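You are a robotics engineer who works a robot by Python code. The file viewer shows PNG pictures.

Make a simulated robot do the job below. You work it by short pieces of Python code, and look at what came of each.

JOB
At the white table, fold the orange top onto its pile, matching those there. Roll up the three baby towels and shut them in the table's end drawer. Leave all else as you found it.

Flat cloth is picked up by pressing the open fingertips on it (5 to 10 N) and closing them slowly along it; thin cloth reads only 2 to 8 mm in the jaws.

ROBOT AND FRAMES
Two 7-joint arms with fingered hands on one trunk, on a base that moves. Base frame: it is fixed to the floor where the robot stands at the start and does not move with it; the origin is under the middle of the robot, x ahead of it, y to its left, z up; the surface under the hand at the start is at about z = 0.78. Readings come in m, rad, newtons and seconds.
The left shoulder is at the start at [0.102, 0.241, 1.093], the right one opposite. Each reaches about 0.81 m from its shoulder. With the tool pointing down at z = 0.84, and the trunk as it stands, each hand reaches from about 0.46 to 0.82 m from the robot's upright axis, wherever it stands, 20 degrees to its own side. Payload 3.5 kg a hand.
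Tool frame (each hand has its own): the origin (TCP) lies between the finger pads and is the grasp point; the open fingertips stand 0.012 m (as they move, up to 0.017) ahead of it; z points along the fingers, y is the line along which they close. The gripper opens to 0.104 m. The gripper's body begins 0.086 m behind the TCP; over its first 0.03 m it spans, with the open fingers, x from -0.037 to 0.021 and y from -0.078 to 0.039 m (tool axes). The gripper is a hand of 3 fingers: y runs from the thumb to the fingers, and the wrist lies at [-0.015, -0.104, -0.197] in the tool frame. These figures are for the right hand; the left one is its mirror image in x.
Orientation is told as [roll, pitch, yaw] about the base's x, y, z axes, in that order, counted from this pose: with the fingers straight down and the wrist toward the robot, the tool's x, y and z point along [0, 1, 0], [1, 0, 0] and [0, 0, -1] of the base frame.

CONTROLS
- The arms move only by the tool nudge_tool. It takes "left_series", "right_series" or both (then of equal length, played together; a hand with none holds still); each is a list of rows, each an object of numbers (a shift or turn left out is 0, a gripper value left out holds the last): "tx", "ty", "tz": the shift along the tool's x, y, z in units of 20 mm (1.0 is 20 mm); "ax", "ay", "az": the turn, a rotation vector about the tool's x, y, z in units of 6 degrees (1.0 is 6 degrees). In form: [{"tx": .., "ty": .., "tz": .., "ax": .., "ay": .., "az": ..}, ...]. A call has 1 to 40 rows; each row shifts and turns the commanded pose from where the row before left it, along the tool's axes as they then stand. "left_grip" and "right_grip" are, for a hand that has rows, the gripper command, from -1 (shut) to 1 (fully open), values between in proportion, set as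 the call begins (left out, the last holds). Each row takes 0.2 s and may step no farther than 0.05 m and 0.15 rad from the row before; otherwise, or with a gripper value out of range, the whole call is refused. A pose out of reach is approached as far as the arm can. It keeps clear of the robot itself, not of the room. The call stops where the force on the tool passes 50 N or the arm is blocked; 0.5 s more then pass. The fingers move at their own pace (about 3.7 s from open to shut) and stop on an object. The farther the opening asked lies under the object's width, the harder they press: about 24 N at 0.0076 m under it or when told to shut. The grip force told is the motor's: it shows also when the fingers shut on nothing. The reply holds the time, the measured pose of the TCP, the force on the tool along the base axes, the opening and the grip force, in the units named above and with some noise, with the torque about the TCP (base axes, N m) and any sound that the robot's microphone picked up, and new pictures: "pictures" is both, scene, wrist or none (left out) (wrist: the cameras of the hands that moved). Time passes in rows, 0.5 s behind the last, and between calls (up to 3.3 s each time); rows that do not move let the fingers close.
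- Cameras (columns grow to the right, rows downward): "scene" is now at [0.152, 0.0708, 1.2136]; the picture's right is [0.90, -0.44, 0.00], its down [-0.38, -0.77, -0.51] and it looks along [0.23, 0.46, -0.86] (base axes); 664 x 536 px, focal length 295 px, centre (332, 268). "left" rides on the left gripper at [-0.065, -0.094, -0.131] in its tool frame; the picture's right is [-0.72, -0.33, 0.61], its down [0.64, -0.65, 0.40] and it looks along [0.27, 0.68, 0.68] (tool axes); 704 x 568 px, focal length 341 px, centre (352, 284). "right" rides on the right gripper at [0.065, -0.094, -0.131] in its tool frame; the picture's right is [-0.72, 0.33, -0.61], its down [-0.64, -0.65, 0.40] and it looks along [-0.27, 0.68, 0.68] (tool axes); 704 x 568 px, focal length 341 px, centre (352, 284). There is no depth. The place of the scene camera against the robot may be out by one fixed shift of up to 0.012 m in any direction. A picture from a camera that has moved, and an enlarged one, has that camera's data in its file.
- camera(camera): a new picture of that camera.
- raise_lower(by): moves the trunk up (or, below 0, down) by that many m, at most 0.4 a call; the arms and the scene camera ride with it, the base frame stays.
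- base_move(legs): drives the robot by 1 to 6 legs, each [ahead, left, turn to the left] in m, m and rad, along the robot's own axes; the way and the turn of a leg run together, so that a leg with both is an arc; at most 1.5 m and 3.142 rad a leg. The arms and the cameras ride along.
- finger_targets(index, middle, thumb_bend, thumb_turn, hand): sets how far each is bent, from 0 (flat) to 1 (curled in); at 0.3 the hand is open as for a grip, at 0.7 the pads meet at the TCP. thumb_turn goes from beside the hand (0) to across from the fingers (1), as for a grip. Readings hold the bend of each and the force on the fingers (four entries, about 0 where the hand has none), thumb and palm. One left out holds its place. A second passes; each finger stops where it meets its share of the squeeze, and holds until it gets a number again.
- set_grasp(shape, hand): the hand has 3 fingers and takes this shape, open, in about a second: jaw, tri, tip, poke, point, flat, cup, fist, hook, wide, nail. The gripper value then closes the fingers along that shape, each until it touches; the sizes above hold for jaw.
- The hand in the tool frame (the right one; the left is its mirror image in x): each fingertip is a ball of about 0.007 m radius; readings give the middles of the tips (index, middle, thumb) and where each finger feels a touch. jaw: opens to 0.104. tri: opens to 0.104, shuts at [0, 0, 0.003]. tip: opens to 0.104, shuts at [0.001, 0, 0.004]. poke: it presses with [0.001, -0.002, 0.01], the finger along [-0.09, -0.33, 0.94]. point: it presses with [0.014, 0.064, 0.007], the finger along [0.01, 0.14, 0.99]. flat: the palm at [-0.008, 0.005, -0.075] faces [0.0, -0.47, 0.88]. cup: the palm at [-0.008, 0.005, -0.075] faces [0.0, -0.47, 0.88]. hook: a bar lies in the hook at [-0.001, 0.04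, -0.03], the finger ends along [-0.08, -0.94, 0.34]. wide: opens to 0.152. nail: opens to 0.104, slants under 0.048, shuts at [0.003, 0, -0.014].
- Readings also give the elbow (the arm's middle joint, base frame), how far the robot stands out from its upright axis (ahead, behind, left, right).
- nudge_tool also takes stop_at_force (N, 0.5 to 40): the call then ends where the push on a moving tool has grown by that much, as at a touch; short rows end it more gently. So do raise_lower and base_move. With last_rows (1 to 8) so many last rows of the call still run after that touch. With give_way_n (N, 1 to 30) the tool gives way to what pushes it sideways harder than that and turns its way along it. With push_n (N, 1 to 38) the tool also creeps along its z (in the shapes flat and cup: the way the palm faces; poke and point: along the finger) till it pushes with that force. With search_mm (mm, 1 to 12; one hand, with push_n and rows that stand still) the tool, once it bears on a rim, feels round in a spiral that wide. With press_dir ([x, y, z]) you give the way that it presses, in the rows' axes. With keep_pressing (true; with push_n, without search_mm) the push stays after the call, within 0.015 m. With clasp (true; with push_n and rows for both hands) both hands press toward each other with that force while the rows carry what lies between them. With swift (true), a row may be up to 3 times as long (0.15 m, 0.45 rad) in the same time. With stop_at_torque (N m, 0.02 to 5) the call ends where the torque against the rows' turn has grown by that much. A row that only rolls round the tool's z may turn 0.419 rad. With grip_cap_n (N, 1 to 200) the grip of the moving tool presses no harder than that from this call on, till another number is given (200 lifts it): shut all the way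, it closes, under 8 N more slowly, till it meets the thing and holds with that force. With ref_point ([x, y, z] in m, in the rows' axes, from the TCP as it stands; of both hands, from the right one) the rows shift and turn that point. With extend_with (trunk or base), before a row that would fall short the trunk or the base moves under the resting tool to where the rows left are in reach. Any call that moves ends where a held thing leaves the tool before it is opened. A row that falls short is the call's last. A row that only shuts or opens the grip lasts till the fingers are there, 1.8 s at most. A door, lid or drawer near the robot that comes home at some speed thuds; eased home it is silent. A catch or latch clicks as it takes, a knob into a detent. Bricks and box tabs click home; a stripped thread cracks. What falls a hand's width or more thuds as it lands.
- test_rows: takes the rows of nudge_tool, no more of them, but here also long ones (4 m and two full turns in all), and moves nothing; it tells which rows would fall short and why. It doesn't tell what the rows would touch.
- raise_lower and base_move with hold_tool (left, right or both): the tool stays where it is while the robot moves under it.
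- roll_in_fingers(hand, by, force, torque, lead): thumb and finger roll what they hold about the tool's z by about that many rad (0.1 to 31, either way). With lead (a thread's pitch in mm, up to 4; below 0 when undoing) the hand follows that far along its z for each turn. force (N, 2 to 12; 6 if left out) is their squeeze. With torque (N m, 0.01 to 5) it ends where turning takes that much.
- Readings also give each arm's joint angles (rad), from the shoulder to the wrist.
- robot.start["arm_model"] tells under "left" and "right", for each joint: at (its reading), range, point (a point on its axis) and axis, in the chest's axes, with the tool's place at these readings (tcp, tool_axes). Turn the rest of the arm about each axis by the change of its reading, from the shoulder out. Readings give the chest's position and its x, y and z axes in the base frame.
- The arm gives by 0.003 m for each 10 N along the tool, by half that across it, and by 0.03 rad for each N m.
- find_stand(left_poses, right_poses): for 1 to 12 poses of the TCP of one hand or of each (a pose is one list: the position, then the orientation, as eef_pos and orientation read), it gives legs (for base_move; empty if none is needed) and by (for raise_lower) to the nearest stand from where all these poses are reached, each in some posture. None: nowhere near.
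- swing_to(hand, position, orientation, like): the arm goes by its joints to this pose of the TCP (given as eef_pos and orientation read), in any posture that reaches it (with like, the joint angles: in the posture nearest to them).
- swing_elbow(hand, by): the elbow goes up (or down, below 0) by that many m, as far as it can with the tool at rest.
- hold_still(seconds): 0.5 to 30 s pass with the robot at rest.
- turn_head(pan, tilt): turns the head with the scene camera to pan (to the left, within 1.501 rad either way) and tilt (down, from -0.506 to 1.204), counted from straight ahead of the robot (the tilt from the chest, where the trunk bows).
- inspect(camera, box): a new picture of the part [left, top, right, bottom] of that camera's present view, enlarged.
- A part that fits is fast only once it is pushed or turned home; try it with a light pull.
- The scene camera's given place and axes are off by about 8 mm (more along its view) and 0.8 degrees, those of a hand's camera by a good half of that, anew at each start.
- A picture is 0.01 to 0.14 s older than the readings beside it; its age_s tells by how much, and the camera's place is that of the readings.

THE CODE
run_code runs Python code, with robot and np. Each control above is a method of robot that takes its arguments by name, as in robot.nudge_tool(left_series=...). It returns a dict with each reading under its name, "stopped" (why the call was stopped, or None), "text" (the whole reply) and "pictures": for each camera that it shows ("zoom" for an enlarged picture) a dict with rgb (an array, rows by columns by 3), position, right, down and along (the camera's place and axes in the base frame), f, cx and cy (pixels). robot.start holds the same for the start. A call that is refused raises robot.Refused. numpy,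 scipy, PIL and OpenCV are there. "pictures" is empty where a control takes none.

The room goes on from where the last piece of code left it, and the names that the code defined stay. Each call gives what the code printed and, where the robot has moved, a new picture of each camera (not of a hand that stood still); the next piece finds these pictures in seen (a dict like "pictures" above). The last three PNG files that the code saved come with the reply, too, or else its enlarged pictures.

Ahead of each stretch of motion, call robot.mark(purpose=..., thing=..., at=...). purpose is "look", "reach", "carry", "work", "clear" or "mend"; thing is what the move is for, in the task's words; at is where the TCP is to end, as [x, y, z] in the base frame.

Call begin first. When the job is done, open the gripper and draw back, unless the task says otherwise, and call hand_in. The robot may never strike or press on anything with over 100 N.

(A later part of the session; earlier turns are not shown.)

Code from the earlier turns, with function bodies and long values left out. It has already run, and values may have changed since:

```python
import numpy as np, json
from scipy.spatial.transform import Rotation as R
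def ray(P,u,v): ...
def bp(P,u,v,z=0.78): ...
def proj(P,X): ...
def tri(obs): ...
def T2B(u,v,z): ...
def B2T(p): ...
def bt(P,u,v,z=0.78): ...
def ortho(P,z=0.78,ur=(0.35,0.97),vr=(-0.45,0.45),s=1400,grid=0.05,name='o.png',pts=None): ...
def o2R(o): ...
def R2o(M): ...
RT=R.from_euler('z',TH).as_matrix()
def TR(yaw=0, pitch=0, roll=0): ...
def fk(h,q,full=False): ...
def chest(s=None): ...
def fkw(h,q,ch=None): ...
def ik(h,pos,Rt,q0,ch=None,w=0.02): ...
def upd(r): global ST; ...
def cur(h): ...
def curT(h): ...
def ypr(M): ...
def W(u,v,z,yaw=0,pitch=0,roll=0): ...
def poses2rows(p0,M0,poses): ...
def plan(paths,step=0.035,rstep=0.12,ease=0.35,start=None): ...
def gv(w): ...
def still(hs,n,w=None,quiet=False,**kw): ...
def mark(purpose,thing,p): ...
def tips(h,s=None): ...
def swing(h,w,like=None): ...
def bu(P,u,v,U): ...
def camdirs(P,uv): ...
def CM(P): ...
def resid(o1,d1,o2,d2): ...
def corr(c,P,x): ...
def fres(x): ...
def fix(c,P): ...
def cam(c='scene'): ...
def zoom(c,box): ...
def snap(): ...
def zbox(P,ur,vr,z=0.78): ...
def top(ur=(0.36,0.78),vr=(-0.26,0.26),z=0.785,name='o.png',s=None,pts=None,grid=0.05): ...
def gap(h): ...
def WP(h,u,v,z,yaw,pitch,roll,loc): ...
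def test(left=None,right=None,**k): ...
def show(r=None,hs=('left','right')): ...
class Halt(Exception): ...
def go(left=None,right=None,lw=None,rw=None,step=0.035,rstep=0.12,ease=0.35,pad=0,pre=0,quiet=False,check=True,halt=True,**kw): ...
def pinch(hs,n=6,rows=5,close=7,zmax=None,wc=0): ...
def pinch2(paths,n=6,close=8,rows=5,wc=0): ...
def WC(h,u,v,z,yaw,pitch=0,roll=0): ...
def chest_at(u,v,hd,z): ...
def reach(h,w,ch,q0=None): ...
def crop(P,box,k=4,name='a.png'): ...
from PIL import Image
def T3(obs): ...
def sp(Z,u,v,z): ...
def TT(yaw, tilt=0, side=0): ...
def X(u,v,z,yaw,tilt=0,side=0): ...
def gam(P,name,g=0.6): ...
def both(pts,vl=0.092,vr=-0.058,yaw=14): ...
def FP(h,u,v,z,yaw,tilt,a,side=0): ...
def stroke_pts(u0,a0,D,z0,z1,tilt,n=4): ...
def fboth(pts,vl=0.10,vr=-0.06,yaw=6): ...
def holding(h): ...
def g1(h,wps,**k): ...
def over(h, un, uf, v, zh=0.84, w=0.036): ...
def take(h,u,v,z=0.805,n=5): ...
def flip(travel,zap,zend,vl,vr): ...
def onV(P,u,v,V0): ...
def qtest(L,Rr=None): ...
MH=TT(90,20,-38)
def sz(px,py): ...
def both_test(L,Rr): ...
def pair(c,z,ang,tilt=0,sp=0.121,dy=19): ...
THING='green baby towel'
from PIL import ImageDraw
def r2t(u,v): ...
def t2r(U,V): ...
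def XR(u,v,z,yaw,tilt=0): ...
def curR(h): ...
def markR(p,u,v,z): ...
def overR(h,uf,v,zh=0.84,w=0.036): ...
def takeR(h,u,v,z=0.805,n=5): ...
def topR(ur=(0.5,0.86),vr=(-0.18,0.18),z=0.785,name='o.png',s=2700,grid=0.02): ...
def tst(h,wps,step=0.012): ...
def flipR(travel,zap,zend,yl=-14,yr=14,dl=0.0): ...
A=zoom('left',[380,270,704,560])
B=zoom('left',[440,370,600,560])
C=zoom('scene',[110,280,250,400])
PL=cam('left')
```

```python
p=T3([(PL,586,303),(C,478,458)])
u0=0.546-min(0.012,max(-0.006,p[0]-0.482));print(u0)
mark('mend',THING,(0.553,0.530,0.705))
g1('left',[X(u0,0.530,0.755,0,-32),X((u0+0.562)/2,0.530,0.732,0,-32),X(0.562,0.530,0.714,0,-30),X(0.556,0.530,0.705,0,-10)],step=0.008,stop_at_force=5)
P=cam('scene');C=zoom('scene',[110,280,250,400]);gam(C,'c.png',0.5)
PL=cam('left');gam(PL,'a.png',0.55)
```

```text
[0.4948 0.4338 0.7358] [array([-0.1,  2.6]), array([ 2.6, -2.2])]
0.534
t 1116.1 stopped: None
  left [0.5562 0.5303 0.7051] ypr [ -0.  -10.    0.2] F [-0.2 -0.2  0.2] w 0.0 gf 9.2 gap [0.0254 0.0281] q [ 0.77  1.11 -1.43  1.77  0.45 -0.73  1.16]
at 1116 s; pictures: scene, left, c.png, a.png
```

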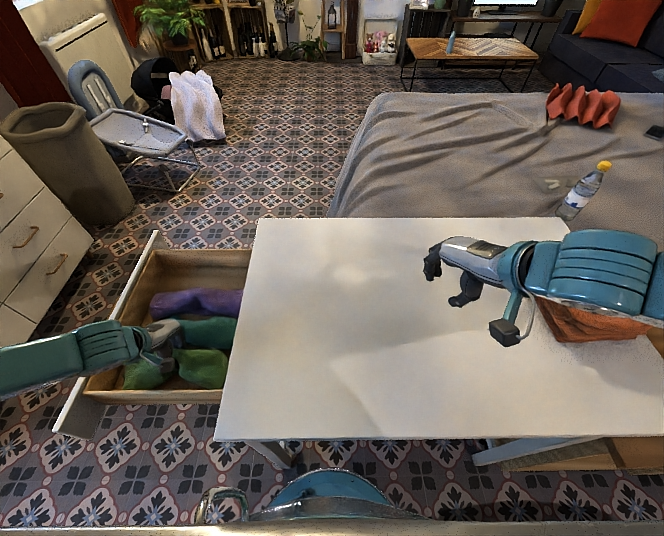

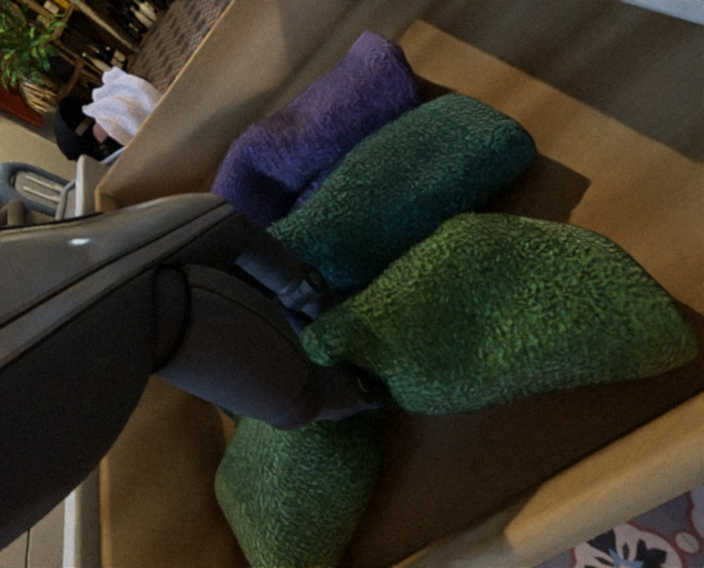

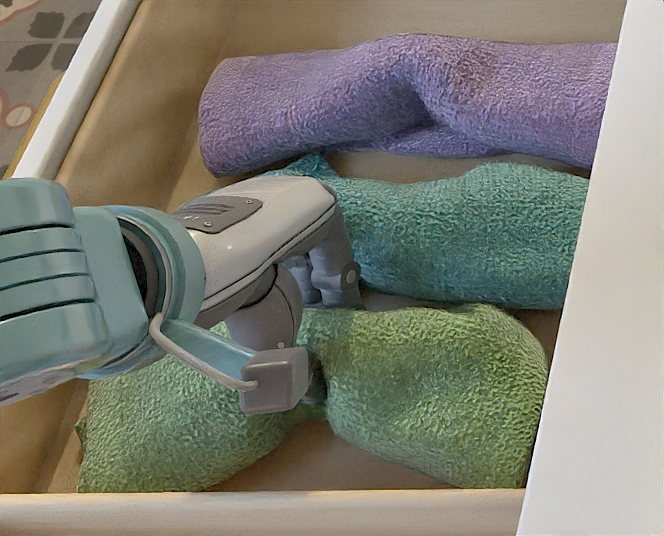

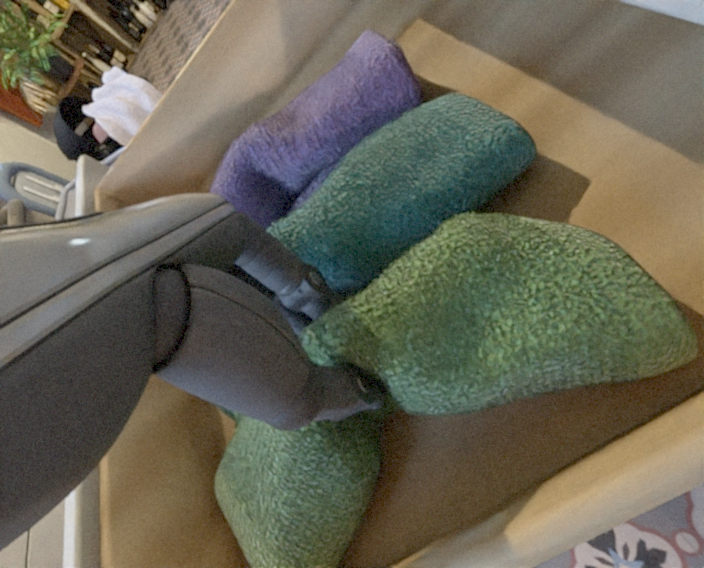

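```python
mark('clear',THING,(0.575,0.62,0.875))
g1('left',[X(0.544,0.530,0.705,0,4)],step=0.005,quiet=True)
still(['left'],6,w=0.058,grip_cap_n=200,quiet=True)
g1('left',[X(0.544,0.530,0.75,0,2),X(0.550,0.535,0.81,0,0),X(0.575,0.62,0.875,8,0)],step=0.02,halt=False)
Z=top((0.44,0.88),(0.30,0.74),z=0.70)
P=cam('scene');C=zoom('scene',[110,280,250,400]);gam(C,'c.png',0.5)
A=zoom('left',[380,150,704,560]);gam(A,'a.png',0.5)
```

```text
t 1122.2 stopped: None
  left [0.5744 0.6189 0.8761] ypr [8.  0.2 0.1] F [ 0.  -0.9 -0.7] w 0.0575 gf 0.0 gap [0.073  0.0744] q [ 0.77  1.57 -1.14  2.1   0.67 -0.75  1.12]
at 1122 s; pictures: scene, left, o.png, c.png, a.png
```

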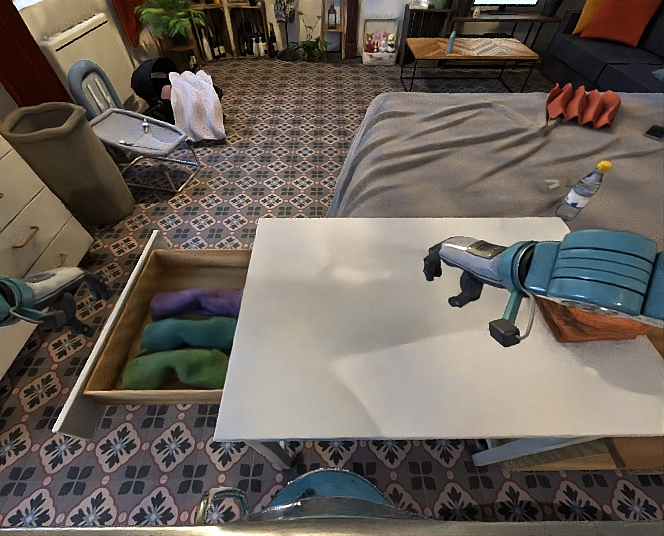

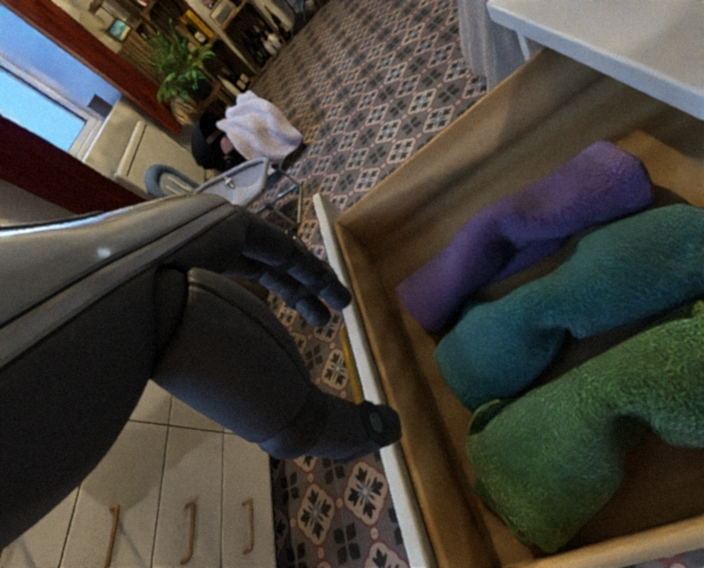

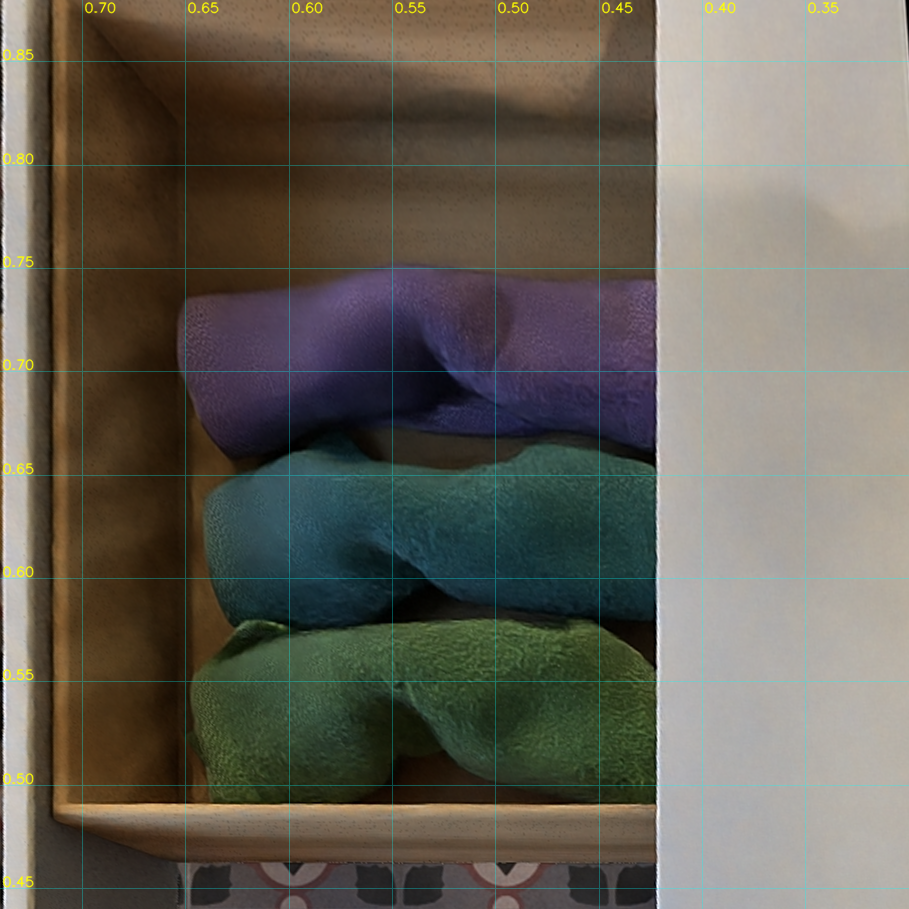

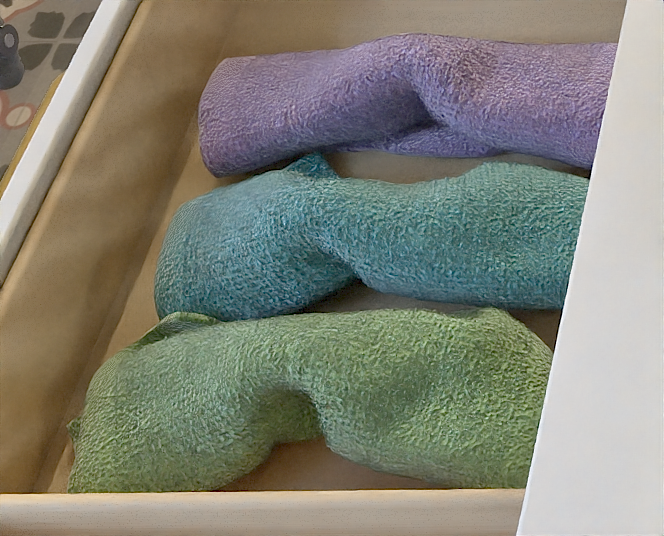

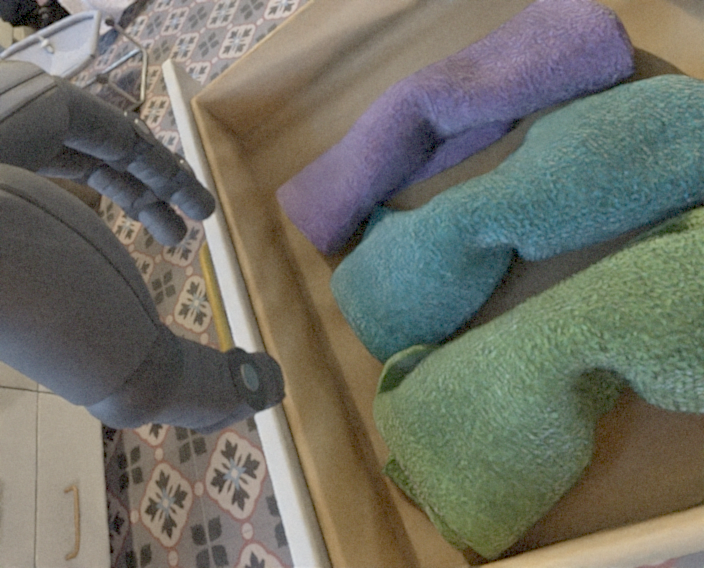

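```python
PL=cam('left');P=cam('scene');C=zoom('scene',[110,280,250,400])
def onZ(P,u,v,z):
    o,d=ray(P,u,v);o=B2T(o);d=B2T(d);return (o+d*(z-o[2])/d[2]).round(3)
for nm,q in [('L near',(548,549)),('L far',(470,440)),('near bulge',(620,480)),('far mid',(560,378)),('near R',(700,447)),('far R',(680,322))]:
    print(nm,onZ(PL,*q,0.70),onZ(PL,*q,0.715))
print('tail corner');T3([(A,402,350),(C,178,313)])
print('waist top');T3([(A,590,365),(C,288,386)])
print('teal waist');T3([(A,490,245),(C,320,243)])
print('purple waist');T3([(A,430,125),(C,420,100)])
print('inner corner');T3([(A,386,466),(C,68,424)])
import cv2
# plane sweep between the two views for the top heights
def orth(Pc,z,ur=(0.47,0.77),vr=(0.42,0.66),s=1000):
    us=np.arange(ur[1],ur[0],-1/s);vs=np.arange(vr[1],vr[0],-1/s);U,V=np.meshgrid(us,vs,indexing='ij')
    o=T2B(0,0,z);eu=T2B(1,0,z)-o;ev=T2B(0,1,z)-o
    q=proj(Pc,(o+U[...,None]*eu+V[...,None]*ev).reshape(-1,3)).reshape(*U.shape,2).astype(np.float32)
    return np.clip((cv2.remap(Pc['rgb'],q[...,0],q[...,1],cv2.INTER_CUBIC)/255.)**0.5*255,0,255).astype(np.uint8)
Image.fromarray(np.hstack([orth(PL,0.705,s=2400),orth(C,0.705,s=2400)])).save('a.png')
```

```text
L near [0.48  0.622 0.7  ] [0.481 0.618 0.715]
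L far [0.558 0.641 0.7  ] [0.554 0.636 0.715]
near bulge [0.502 0.56  0.7  ] [0.502 0.559 0.715]
far mid [0.572 0.555 0.7  ] [0.568 0.555 0.715]
near R [0.505 0.512 0.7  ] [0.505 0.514 0.715]
far R [0.572 0.472 0.7  ] [0.568 0.475 0.715]
tail corner
[0.5759 0.6131 0.7084] [array([-0. ,  0.3]), array([ 0.1, -0.3])]
waist top
[0.5317 0.5363 0.7255] [array([0.1, 0.4]), array([ 0.2, -0.3])]
teal waist
[0.5994 0.5399 0.733 ] [array([-1.8, -3.3]), array([-1.1,  3.8])]
purple waist
[0.7013 0.525  0.7074] [array([-0.1, -0. ]), array([0. , 0.1])]
inner corner
[0.5272 0.6566 0.6905] [array([-0.3,  1.4]), array([ 1.3, -1.1])]
at 1122 s; pictures: a.png
```

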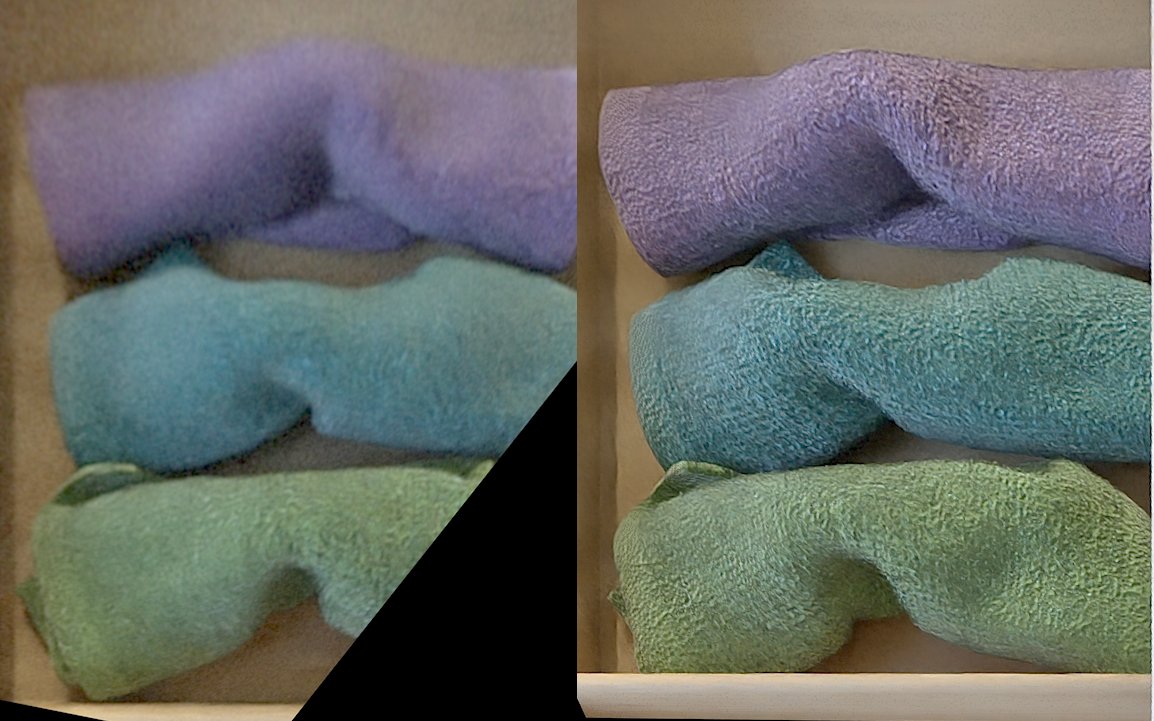

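```python
zt=MH[:,2];pg=T2B(0.652,0.720,0.7068);pre=pg-0.05*zt
print(B2T(pre),RT.T@MH)
from scipy.spatial.transform import Slerp
M0=cur('left')[1];sl=Slerp([0,1],R.from_matrix([M0,MH]))
wps=[(T2B(0.612,0.705,0.862),sl(0.45).as_matrix()),(T2B(0.640,0.755,0.80),sl(0.85).as_matrix()),(pre,MH)]
print(tst('left',wps+[(pg,MH),(T2B(0.652,0.4215,0.7068),MH)],0.03))
```

```text
[0.63489899 0.74892663 0.74382439] [[-9.39692621e-01  1.95349371e-16  3.42020143e-01]
 [-2.10568626e-01  7.88010754e-01 -5.78532545e-01]
 [-2.69515551e-01 -6.15661475e-01 -7.40487890e-01]]
every row is in reach
at 1122 s; pictures: scene
```

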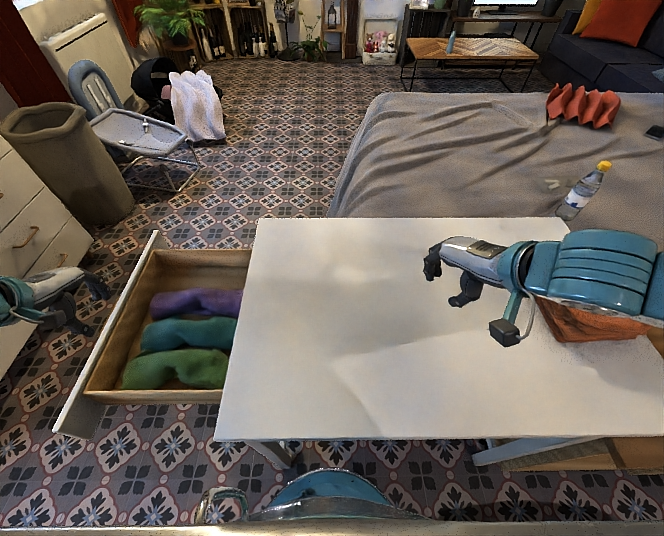

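```python
THING='end drawer'
mark('reach',THING,(0.652,0.720,0.7068))
g1('left',wps,lw=0.032,step=0.028,rstep=0.13)
PL=cam('left');im=Image.fromarray(np.clip((PL['rgb']/255.)**0.6*255,0,255).astype(np.uint8));d=ImageDraw.Draw(im)
for u in np.linspace(0.598,0.716,7):
    q=proj(PL,np.array([T2B(u,0.726,0.717)]))[0];d.ellipse([q[0]-2,q[1]-2,q[0]+2,q[1]+2],fill='red')
im.save('a.png')
```

```text
t 1125.6 stopped: None
  left [0.6341 0.7496 0.7436] ypr [ 90.1 -37.9 -20. ] F [ 3.4 -1.4 -1.3] w 0.032 gf 0.1 gap [0.0468 0.0473] q [ 0.79  1.1  -1.11  0.92  1.57 -0.78  1.49]
at 1126 s; pictures: scene, left, a.png
```

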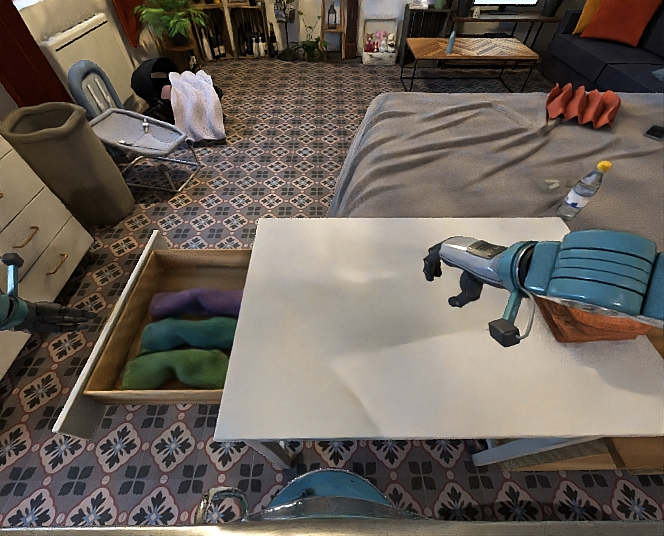

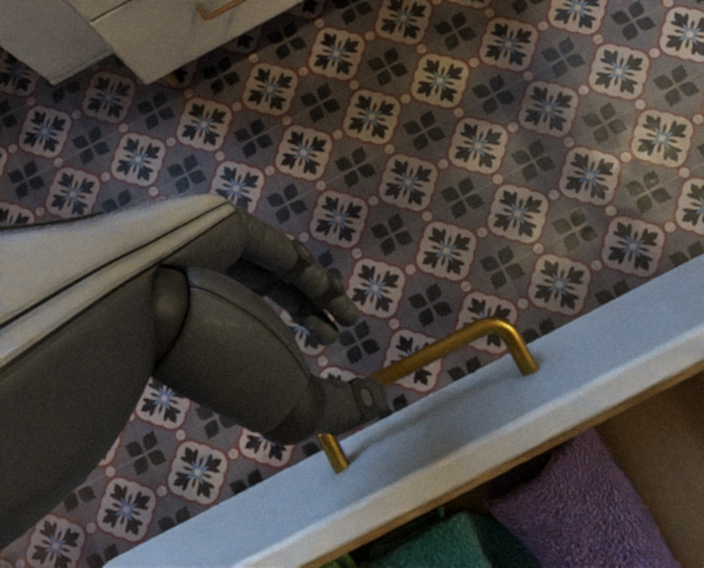

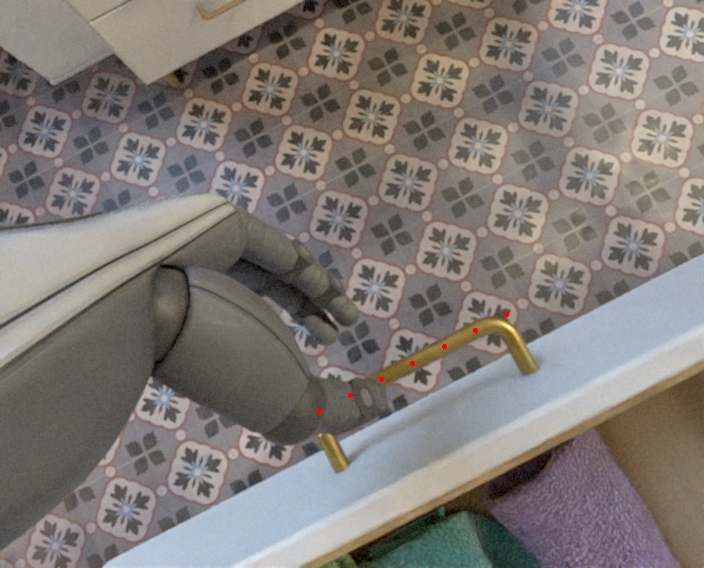

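```python
g1('left',[(pg,MH)],step=0.014,stop_at_force=10)
still(['left'],6,w=0)
print(gap('left'))
mark('work',THING,(0.652,0.4215,0.7068))
r=g1('left',[(T2B(0.652,0.45,0.7068),MH)],step=0.012,stop_at_force=14)
P=cam('scene');C=zoom('scene',[130,230,290,440]);gam(C,'c.png',0.6)
```

```text
t 1128.1 stopped: None
  left [0.6528 0.7197 0.7068] ypr [ 90.1 -37.9 -20. ] F [-0.1  0.   0. ] w 0.032 gf 0.0 gap [0.0468 0.0473] q [ 0.8   0.96 -1.12  0.79  1.52 -0.74  1.5 ]
t 1131.2 stopped: None
  left [0.651  0.7176 0.7031] ypr [ 90.4 -38.  -19.5] F [-1.5 -2.8 -2.5] w 0.0 gf 23.7 gap [0.0102 0.013 ] q [ 0.8   0.95 -1.12  0.79  1.52 -0.74  1.5 ]
[0.0102 0.013 ]
t 1142.4 stopped: None
  left [0.6509 0.4542 0.7039] ypr [ 90.1 -38.3 -20. ] F [ -2.4   3.3 -10.9] w 0.0 gf 24.4 gap [0.0091 0.0142] q [ 0.82  0.81 -1.31  1.5   0.75 -0.97  2.64]
at 1142 s; pictures: scene, left, c.png
```

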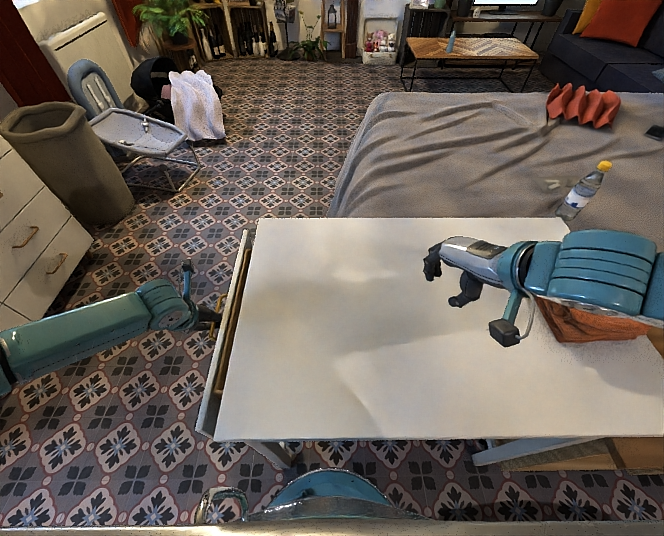

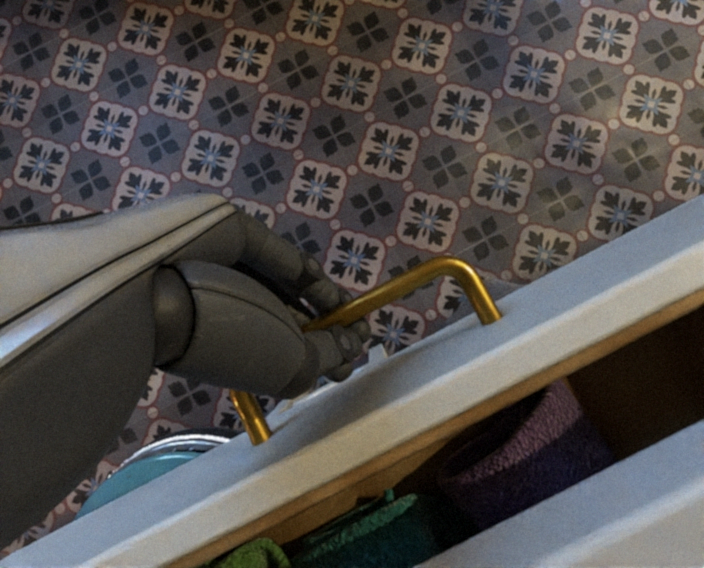

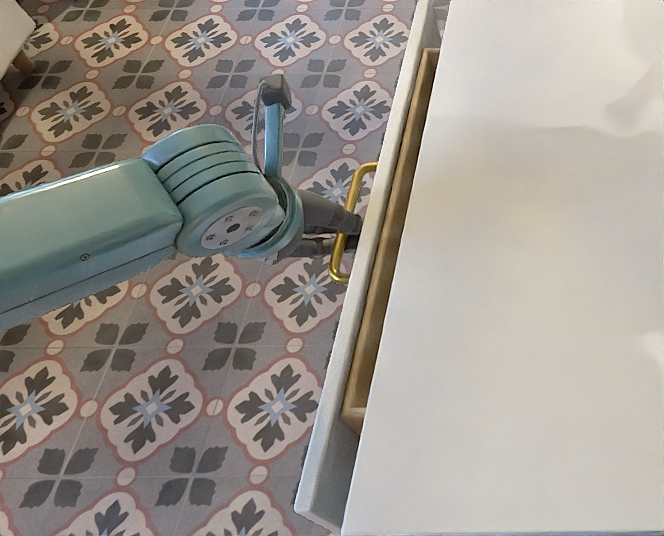

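```python
r=g1('left',[(T2B(0.651,0.44,0.7025),MH),(T2B(0.651,0.410,0.7022),MH)],step=0.003,stop_at_force=9)
print(r['text'][:600])
P=cam('scene');C=zoom('scene',[130,230,290,440]);gam(C,'c.png',0.6)
```

```text
t 1146.3 stopped: None
  left [0.6523 0.4093 0.704 ] ypr [ 90.  -37.9 -20.3] F [-2.1  2.5 -6. ] w 0.0 gf 24.4 gap [0.0087 0.0129] q [ 0.82  0.71 -1.3   1.51  0.68 -1.05  2.73]
  | heard: thud
time_s: 1146.3
left_eef_pos: [0.4236, 0.6431, 0.704]
left_orientation: [-0.354, 0.661, 1.998]
left_contact_force: [-2.9, 1.4, -6.0]
left_wrist_torque: [-0.09, -0.23, 0.04]
left_gripper_width: 0.0
left_gripper_force: 24.4
left_shape: jaw
left_bend: [0.68, 0.73, 0.76, 1.0]
left_finger forces: [8.0, 6.0, 0.0, 0.1, 0.0, 0.1]
left_fingertips: [[-0.0053, 0.009, 0.0043], [0.0111, -0.0015, 0.0027], [0.0004, 0.0049, -0.0008]]
left_touch: [[-0.0072, 0.0144, -0.0105], [0.0122, 0.0134, -0.017], -]
left_joint angles: [0.817, 0.712, -1.299, 1.511, 0.675, -1.049, 2.726]
left_elbow: [0.093, 0.713, 1.023]
righ
at 1146 s; pictures: scene, left, c.png
```

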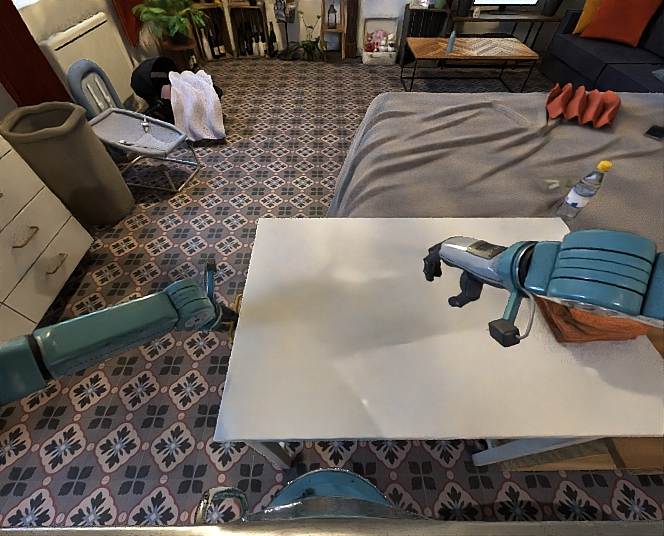

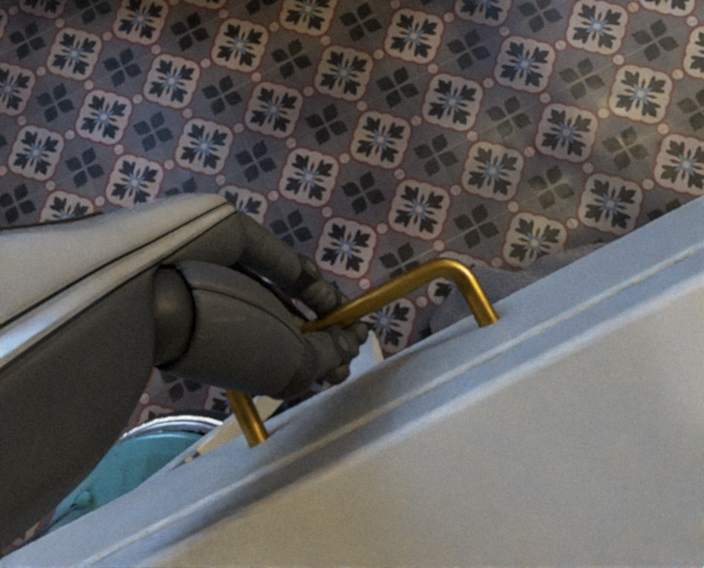

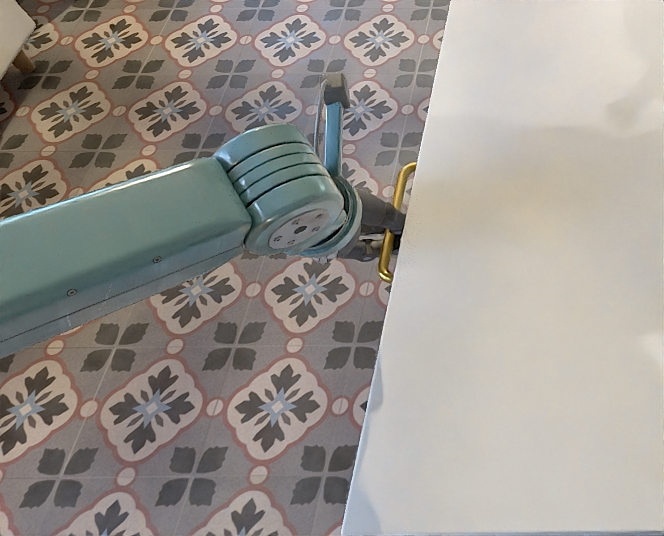

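```python
PL=cam('left');im=Image.fromarray(np.clip((PL['rgb']/255.)**0.6*255,0,255).astype(np.uint8));d=ImageDraw.Draw(im)
for u in np.linspace(0.598,0.716,7):
    q=proj(PL,np.array([T2B(u,0.428,0.717)]))[0];d.ellipse([q[0]-2,q[1]-2,q[0]+2,q[1]+2],fill='red')
for u in np.linspace(0.55,0.80,11):
    q=proj(PL,np.array([T2B(u,0.395,0.781)]))[0];d.ellipse([q[0]-2,q[1]-2,q[0]+2,q[1]+2],fill='blue')
im.save('a.png')
print(onZ(PL,400,282,0.717),onZ(PL,486,320,0.717),onZ(PL,258,440,0.717))
A=zoom('left',[400,170,704,415]);gam(A,'b.png',0.6)
print(r['text'][600:2000])
```

```text
[0.686 0.428 0.717] [0.712 0.395 0.717] [0.596 0.394 0.717]
t_eef_pos: [0.5202, 0.2452, 0.9493]
right_orientation: [-0.068, -0.12, 0.911]
right_contact_force: [0.7, 0.7, -1.5]
right_wrist_torque: [-0.02, 0.03, 0.0]
right_gripper_width: 0.0384
right_gripper_force: 0.0
right_shape: jaw
right_bend: [0.56, 0.55, 0.56, 1.0]
right_finger forces: [0.0, 0.0, 0.0, 0.0, 0.0, 0.1]
right_fingertips: [[0.0061, 0.0261, 0.0042], [-0.0107, 0.0277, 0.0043], [-0.0001, -0.0268, 0.0022]]
right_joint angles: [1.058, 1.122, -1.185, 2.417, 0.649, -1.129, 0.845]
right_elbow: [0.439, -0.137, 1.124]
left joints allow a turn about the tool's z of: [1.396, -1.745]
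trunk travel left (down, up): [-0.304, 0.45]
robot x, y, heading: [0.054, 0.2417, 0.423]
stands out: [0.53, 0.24, 0.49, 0.57]
chest position: [0.0967, 0.2587, 1.2102]
chest axes: [[0.9052, 0.4064, -0.1246], [-0.4096, 0.9123, -0.0006], [0.1134, 0.0516, 0.9922]]
head pan, tilt: [-0.002, 0.902]
heard: thud
at 1146 s; pictures: a.png, b.png
```

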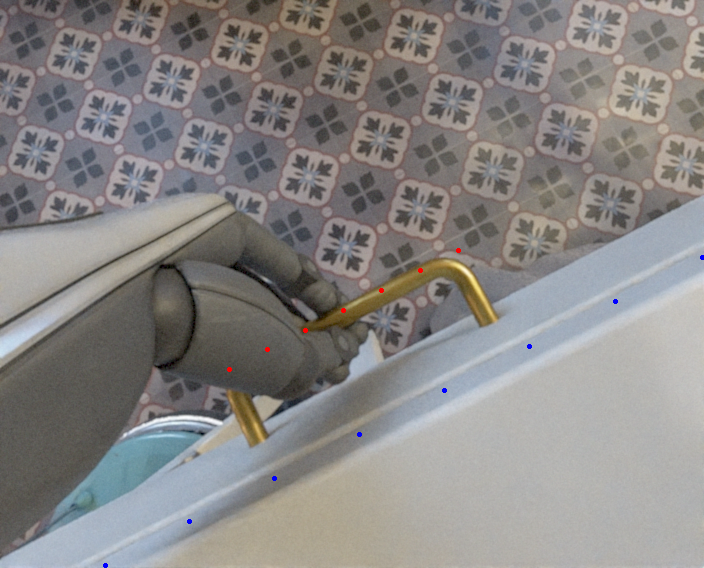

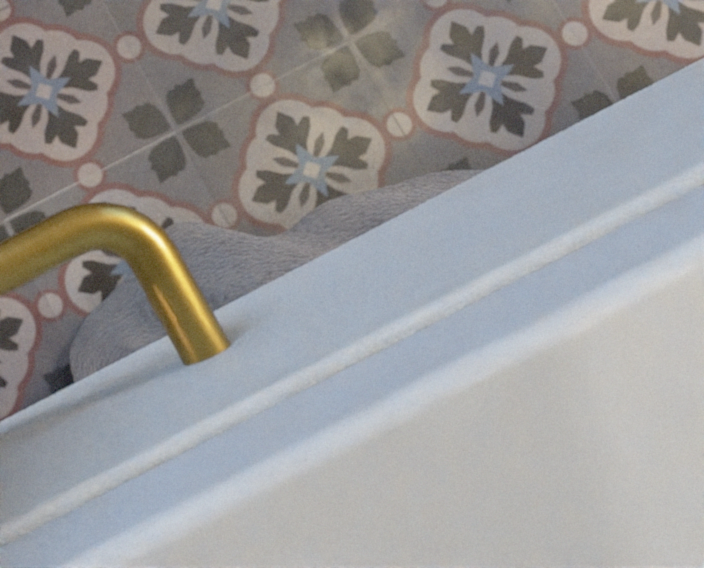

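```python
mark('work',THING,(0.651,0.405,0.7022))
r=g1('left',[(T2B(0.651,0.403,0.7022),MH)],step=0.0012,stop_at_force=6)
PL=cam('left');A=zoom('left',[400,170,704,415]);gam(A,'b.png',0.6)
print(onZ(PL,400,282,0.717))
```

```text
t 1148.2 stopped: None
  left [0.6515 0.4068 0.703 ] ypr [ 90. -38. -20.] F [-0.9  6.8 -4.1] w 0.0 gf 24.2 gap [0.0097 0.0139] q [ 0.82  0.7  -1.3   1.51  0.68 -1.05  2.72]
[0.685 0.425 0.717]
at 1148 s; pictures: scene, b.png
```

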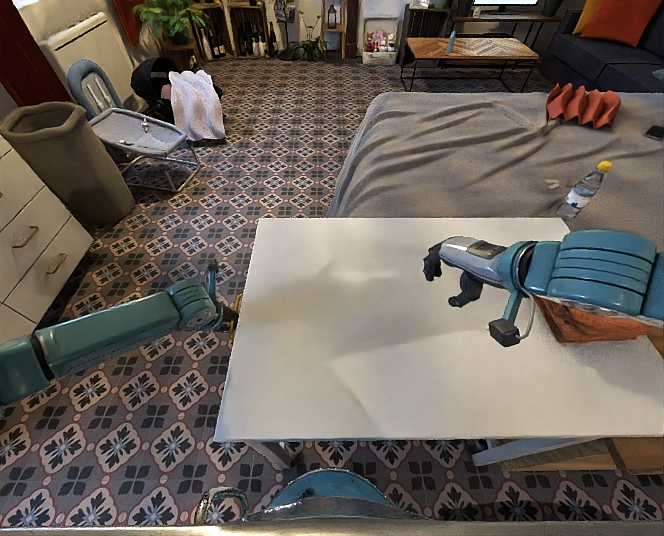

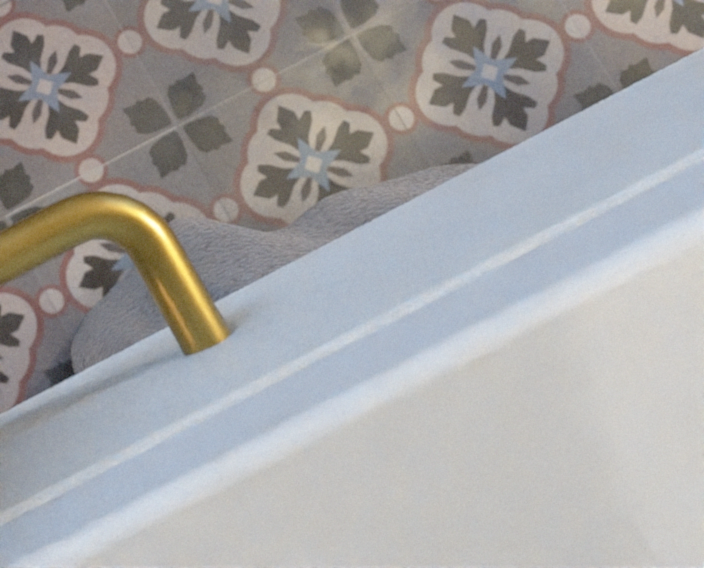

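```python
mark('clear',THING,(0.60,0.53,0.88))
p1=T2B(0.652,0.4195,0.7062)
g1('left',[(p1,MH)],lw=0.032,step=0.0035,pre=3,pad=1,halt=False,stop_at_force=15)
print(gap('left'))
assert gap('left').min()>0.038
M1=TT(60,10,-20)
g1('left',[(p1-0.045*zt,MH),(T2B(0.618,0.49,0.80),Slerp([0,1],R.from_matrix([MH,M1]))(0.4).as_matrix()),(T2B(0.60,0.53,0.88),M1)],step=0.018,halt=False)
PL=cam('left');gam(PL,'a.png',0.6)
P=cam('scene');C=zoom('scene',[130,230,290,440]);gam(C,'c.png',0.6)
```

```text
t 1152.7 stopped: None
  left [0.6535 0.421  0.7093] ypr [ 90.4 -37.5 -20. ] F [ 1.2 10.  -3.9] w 0.0333 gf 0.1 gap [0.0495 0.0507] q [ 0.82  0.74 -1.28  1.52  0.69 -1.06  2.7 ]
[0.0495 0.0507]
t 1155.8 stopped: None
  left [0.5998 0.5248 0.8805] ypr [ 59.3 -12.7 -19.1] F [-0.8 -0.3 -0.2] w 0.0309 gf 0.1 gap [0.0474 0.0485] q [ 1.    1.26 -1.26  2.17  0.67 -1.34  2.21]
at 1156 s; pictures: scene, left, a.png, c.png
```

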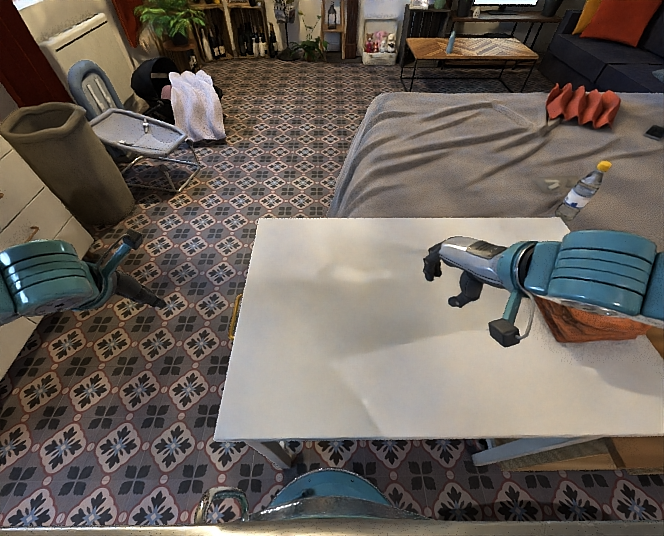

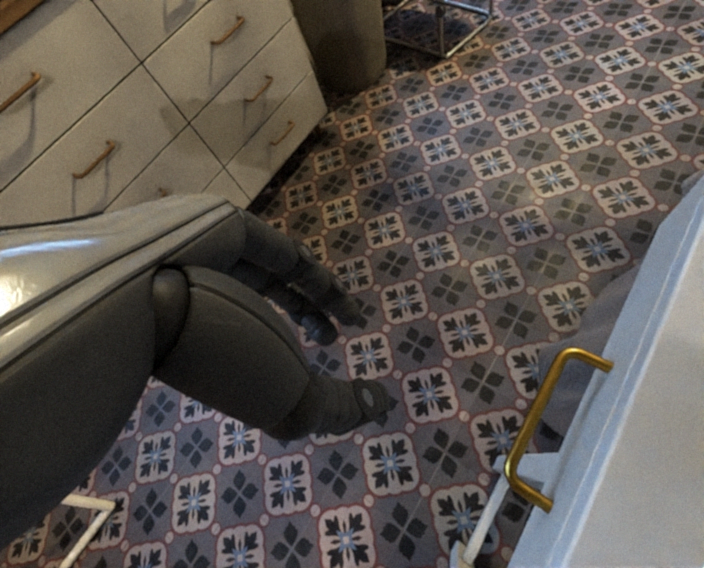

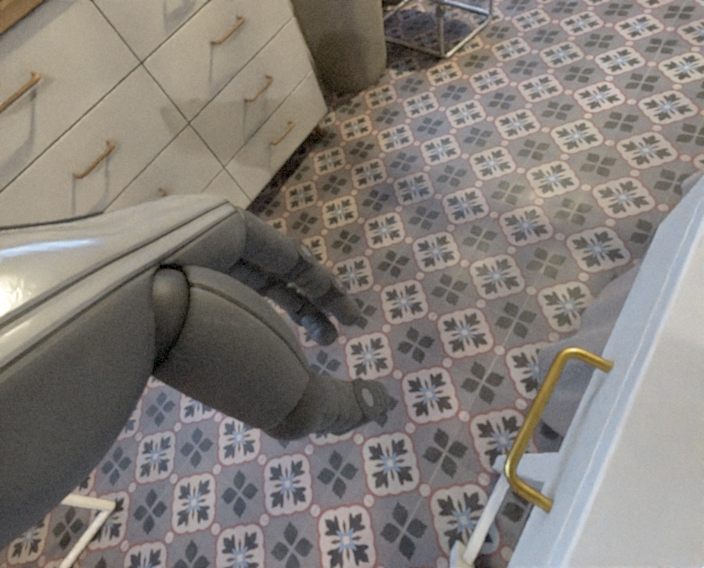

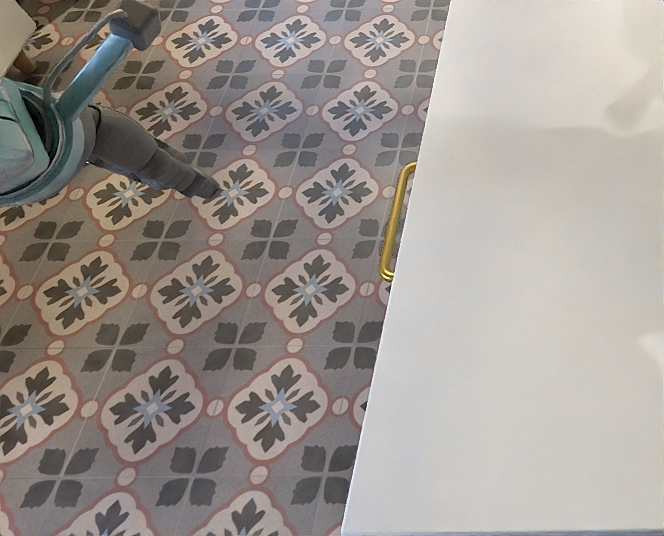

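```python
print('bar',onZ(PL,533,420,0.717),'panel',onZ(PL,610,367,0.717),onZ(PL,549,507,0.717))
mark('clear','end drawer',(0.59,0.53,0.94))
go([(T2B(0.59,0.53,0.94),TT(40,8,-12))],[X(0.565,0.0,1.01,28,8)],lw=0.10,rw=0.10,step=0.008,pad=2,halt=False)
P=cam('scene');C=zoom('scene',[484,230,664,375]);gam(C,'c.png',0.7)
D=zoom('scene',[130,230,290,440]);gam(D,'a.png',0.7)
```

```text
bar [0.644 0.428 0.717] panel [0.713 0.396 0.717] [0.594 0.396 0.717]
t 1158.1 stopped: None
  left [0.5903 0.5295 0.94  ] ypr [ 40.4  -1.8 -14.2] F [-1.9  0.3  0.2] w 0.0935 gf 0.0 gap [0.115  0.1159] q [ 1.08  1.37 -1.23  2.34  0.66 -1.35  1.86]
  right [0.5647 0.     1.0101] ypr [28.1  7.  -3.9] F [ 0.9  0.7 -1.7] w 0.0962 gf 0.0 gap [0.114  0.1149] q [ 1.19  1.17 -1.08  2.49  0.88 -1.22  0.81]
at 1160 s; pictures: scene, right, left, c.png, a.png
```

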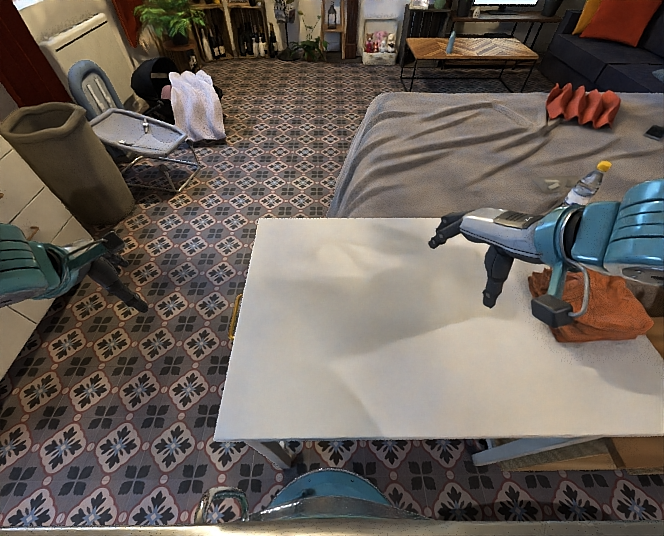

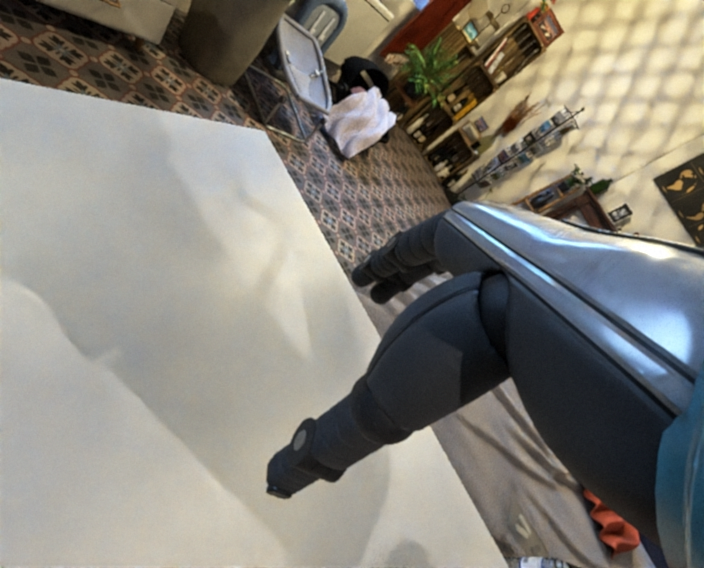

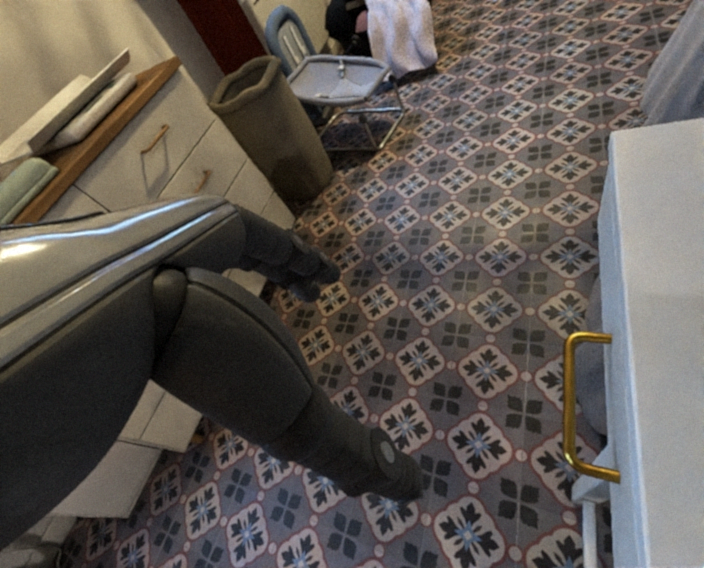

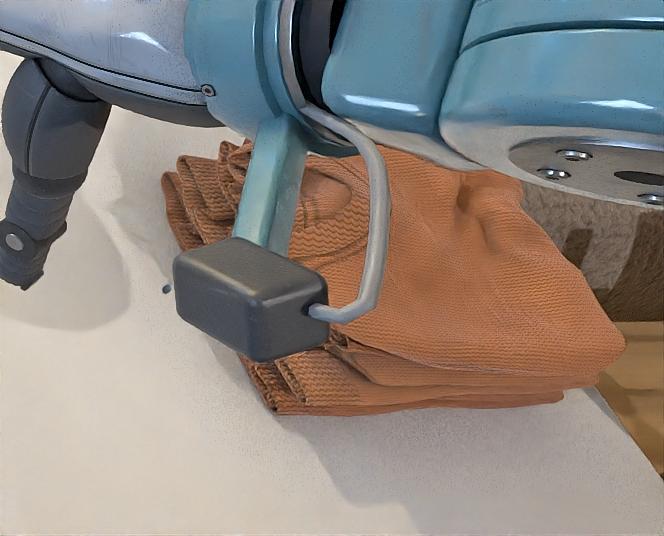

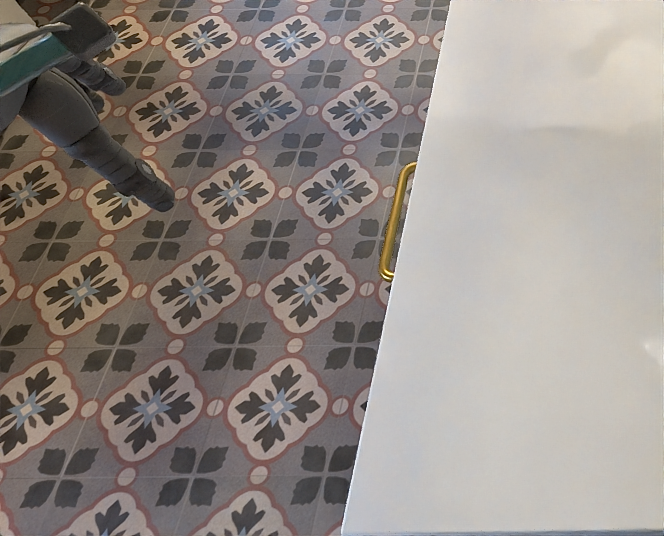

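Request:
hand_in()

```text
Handed in.
```

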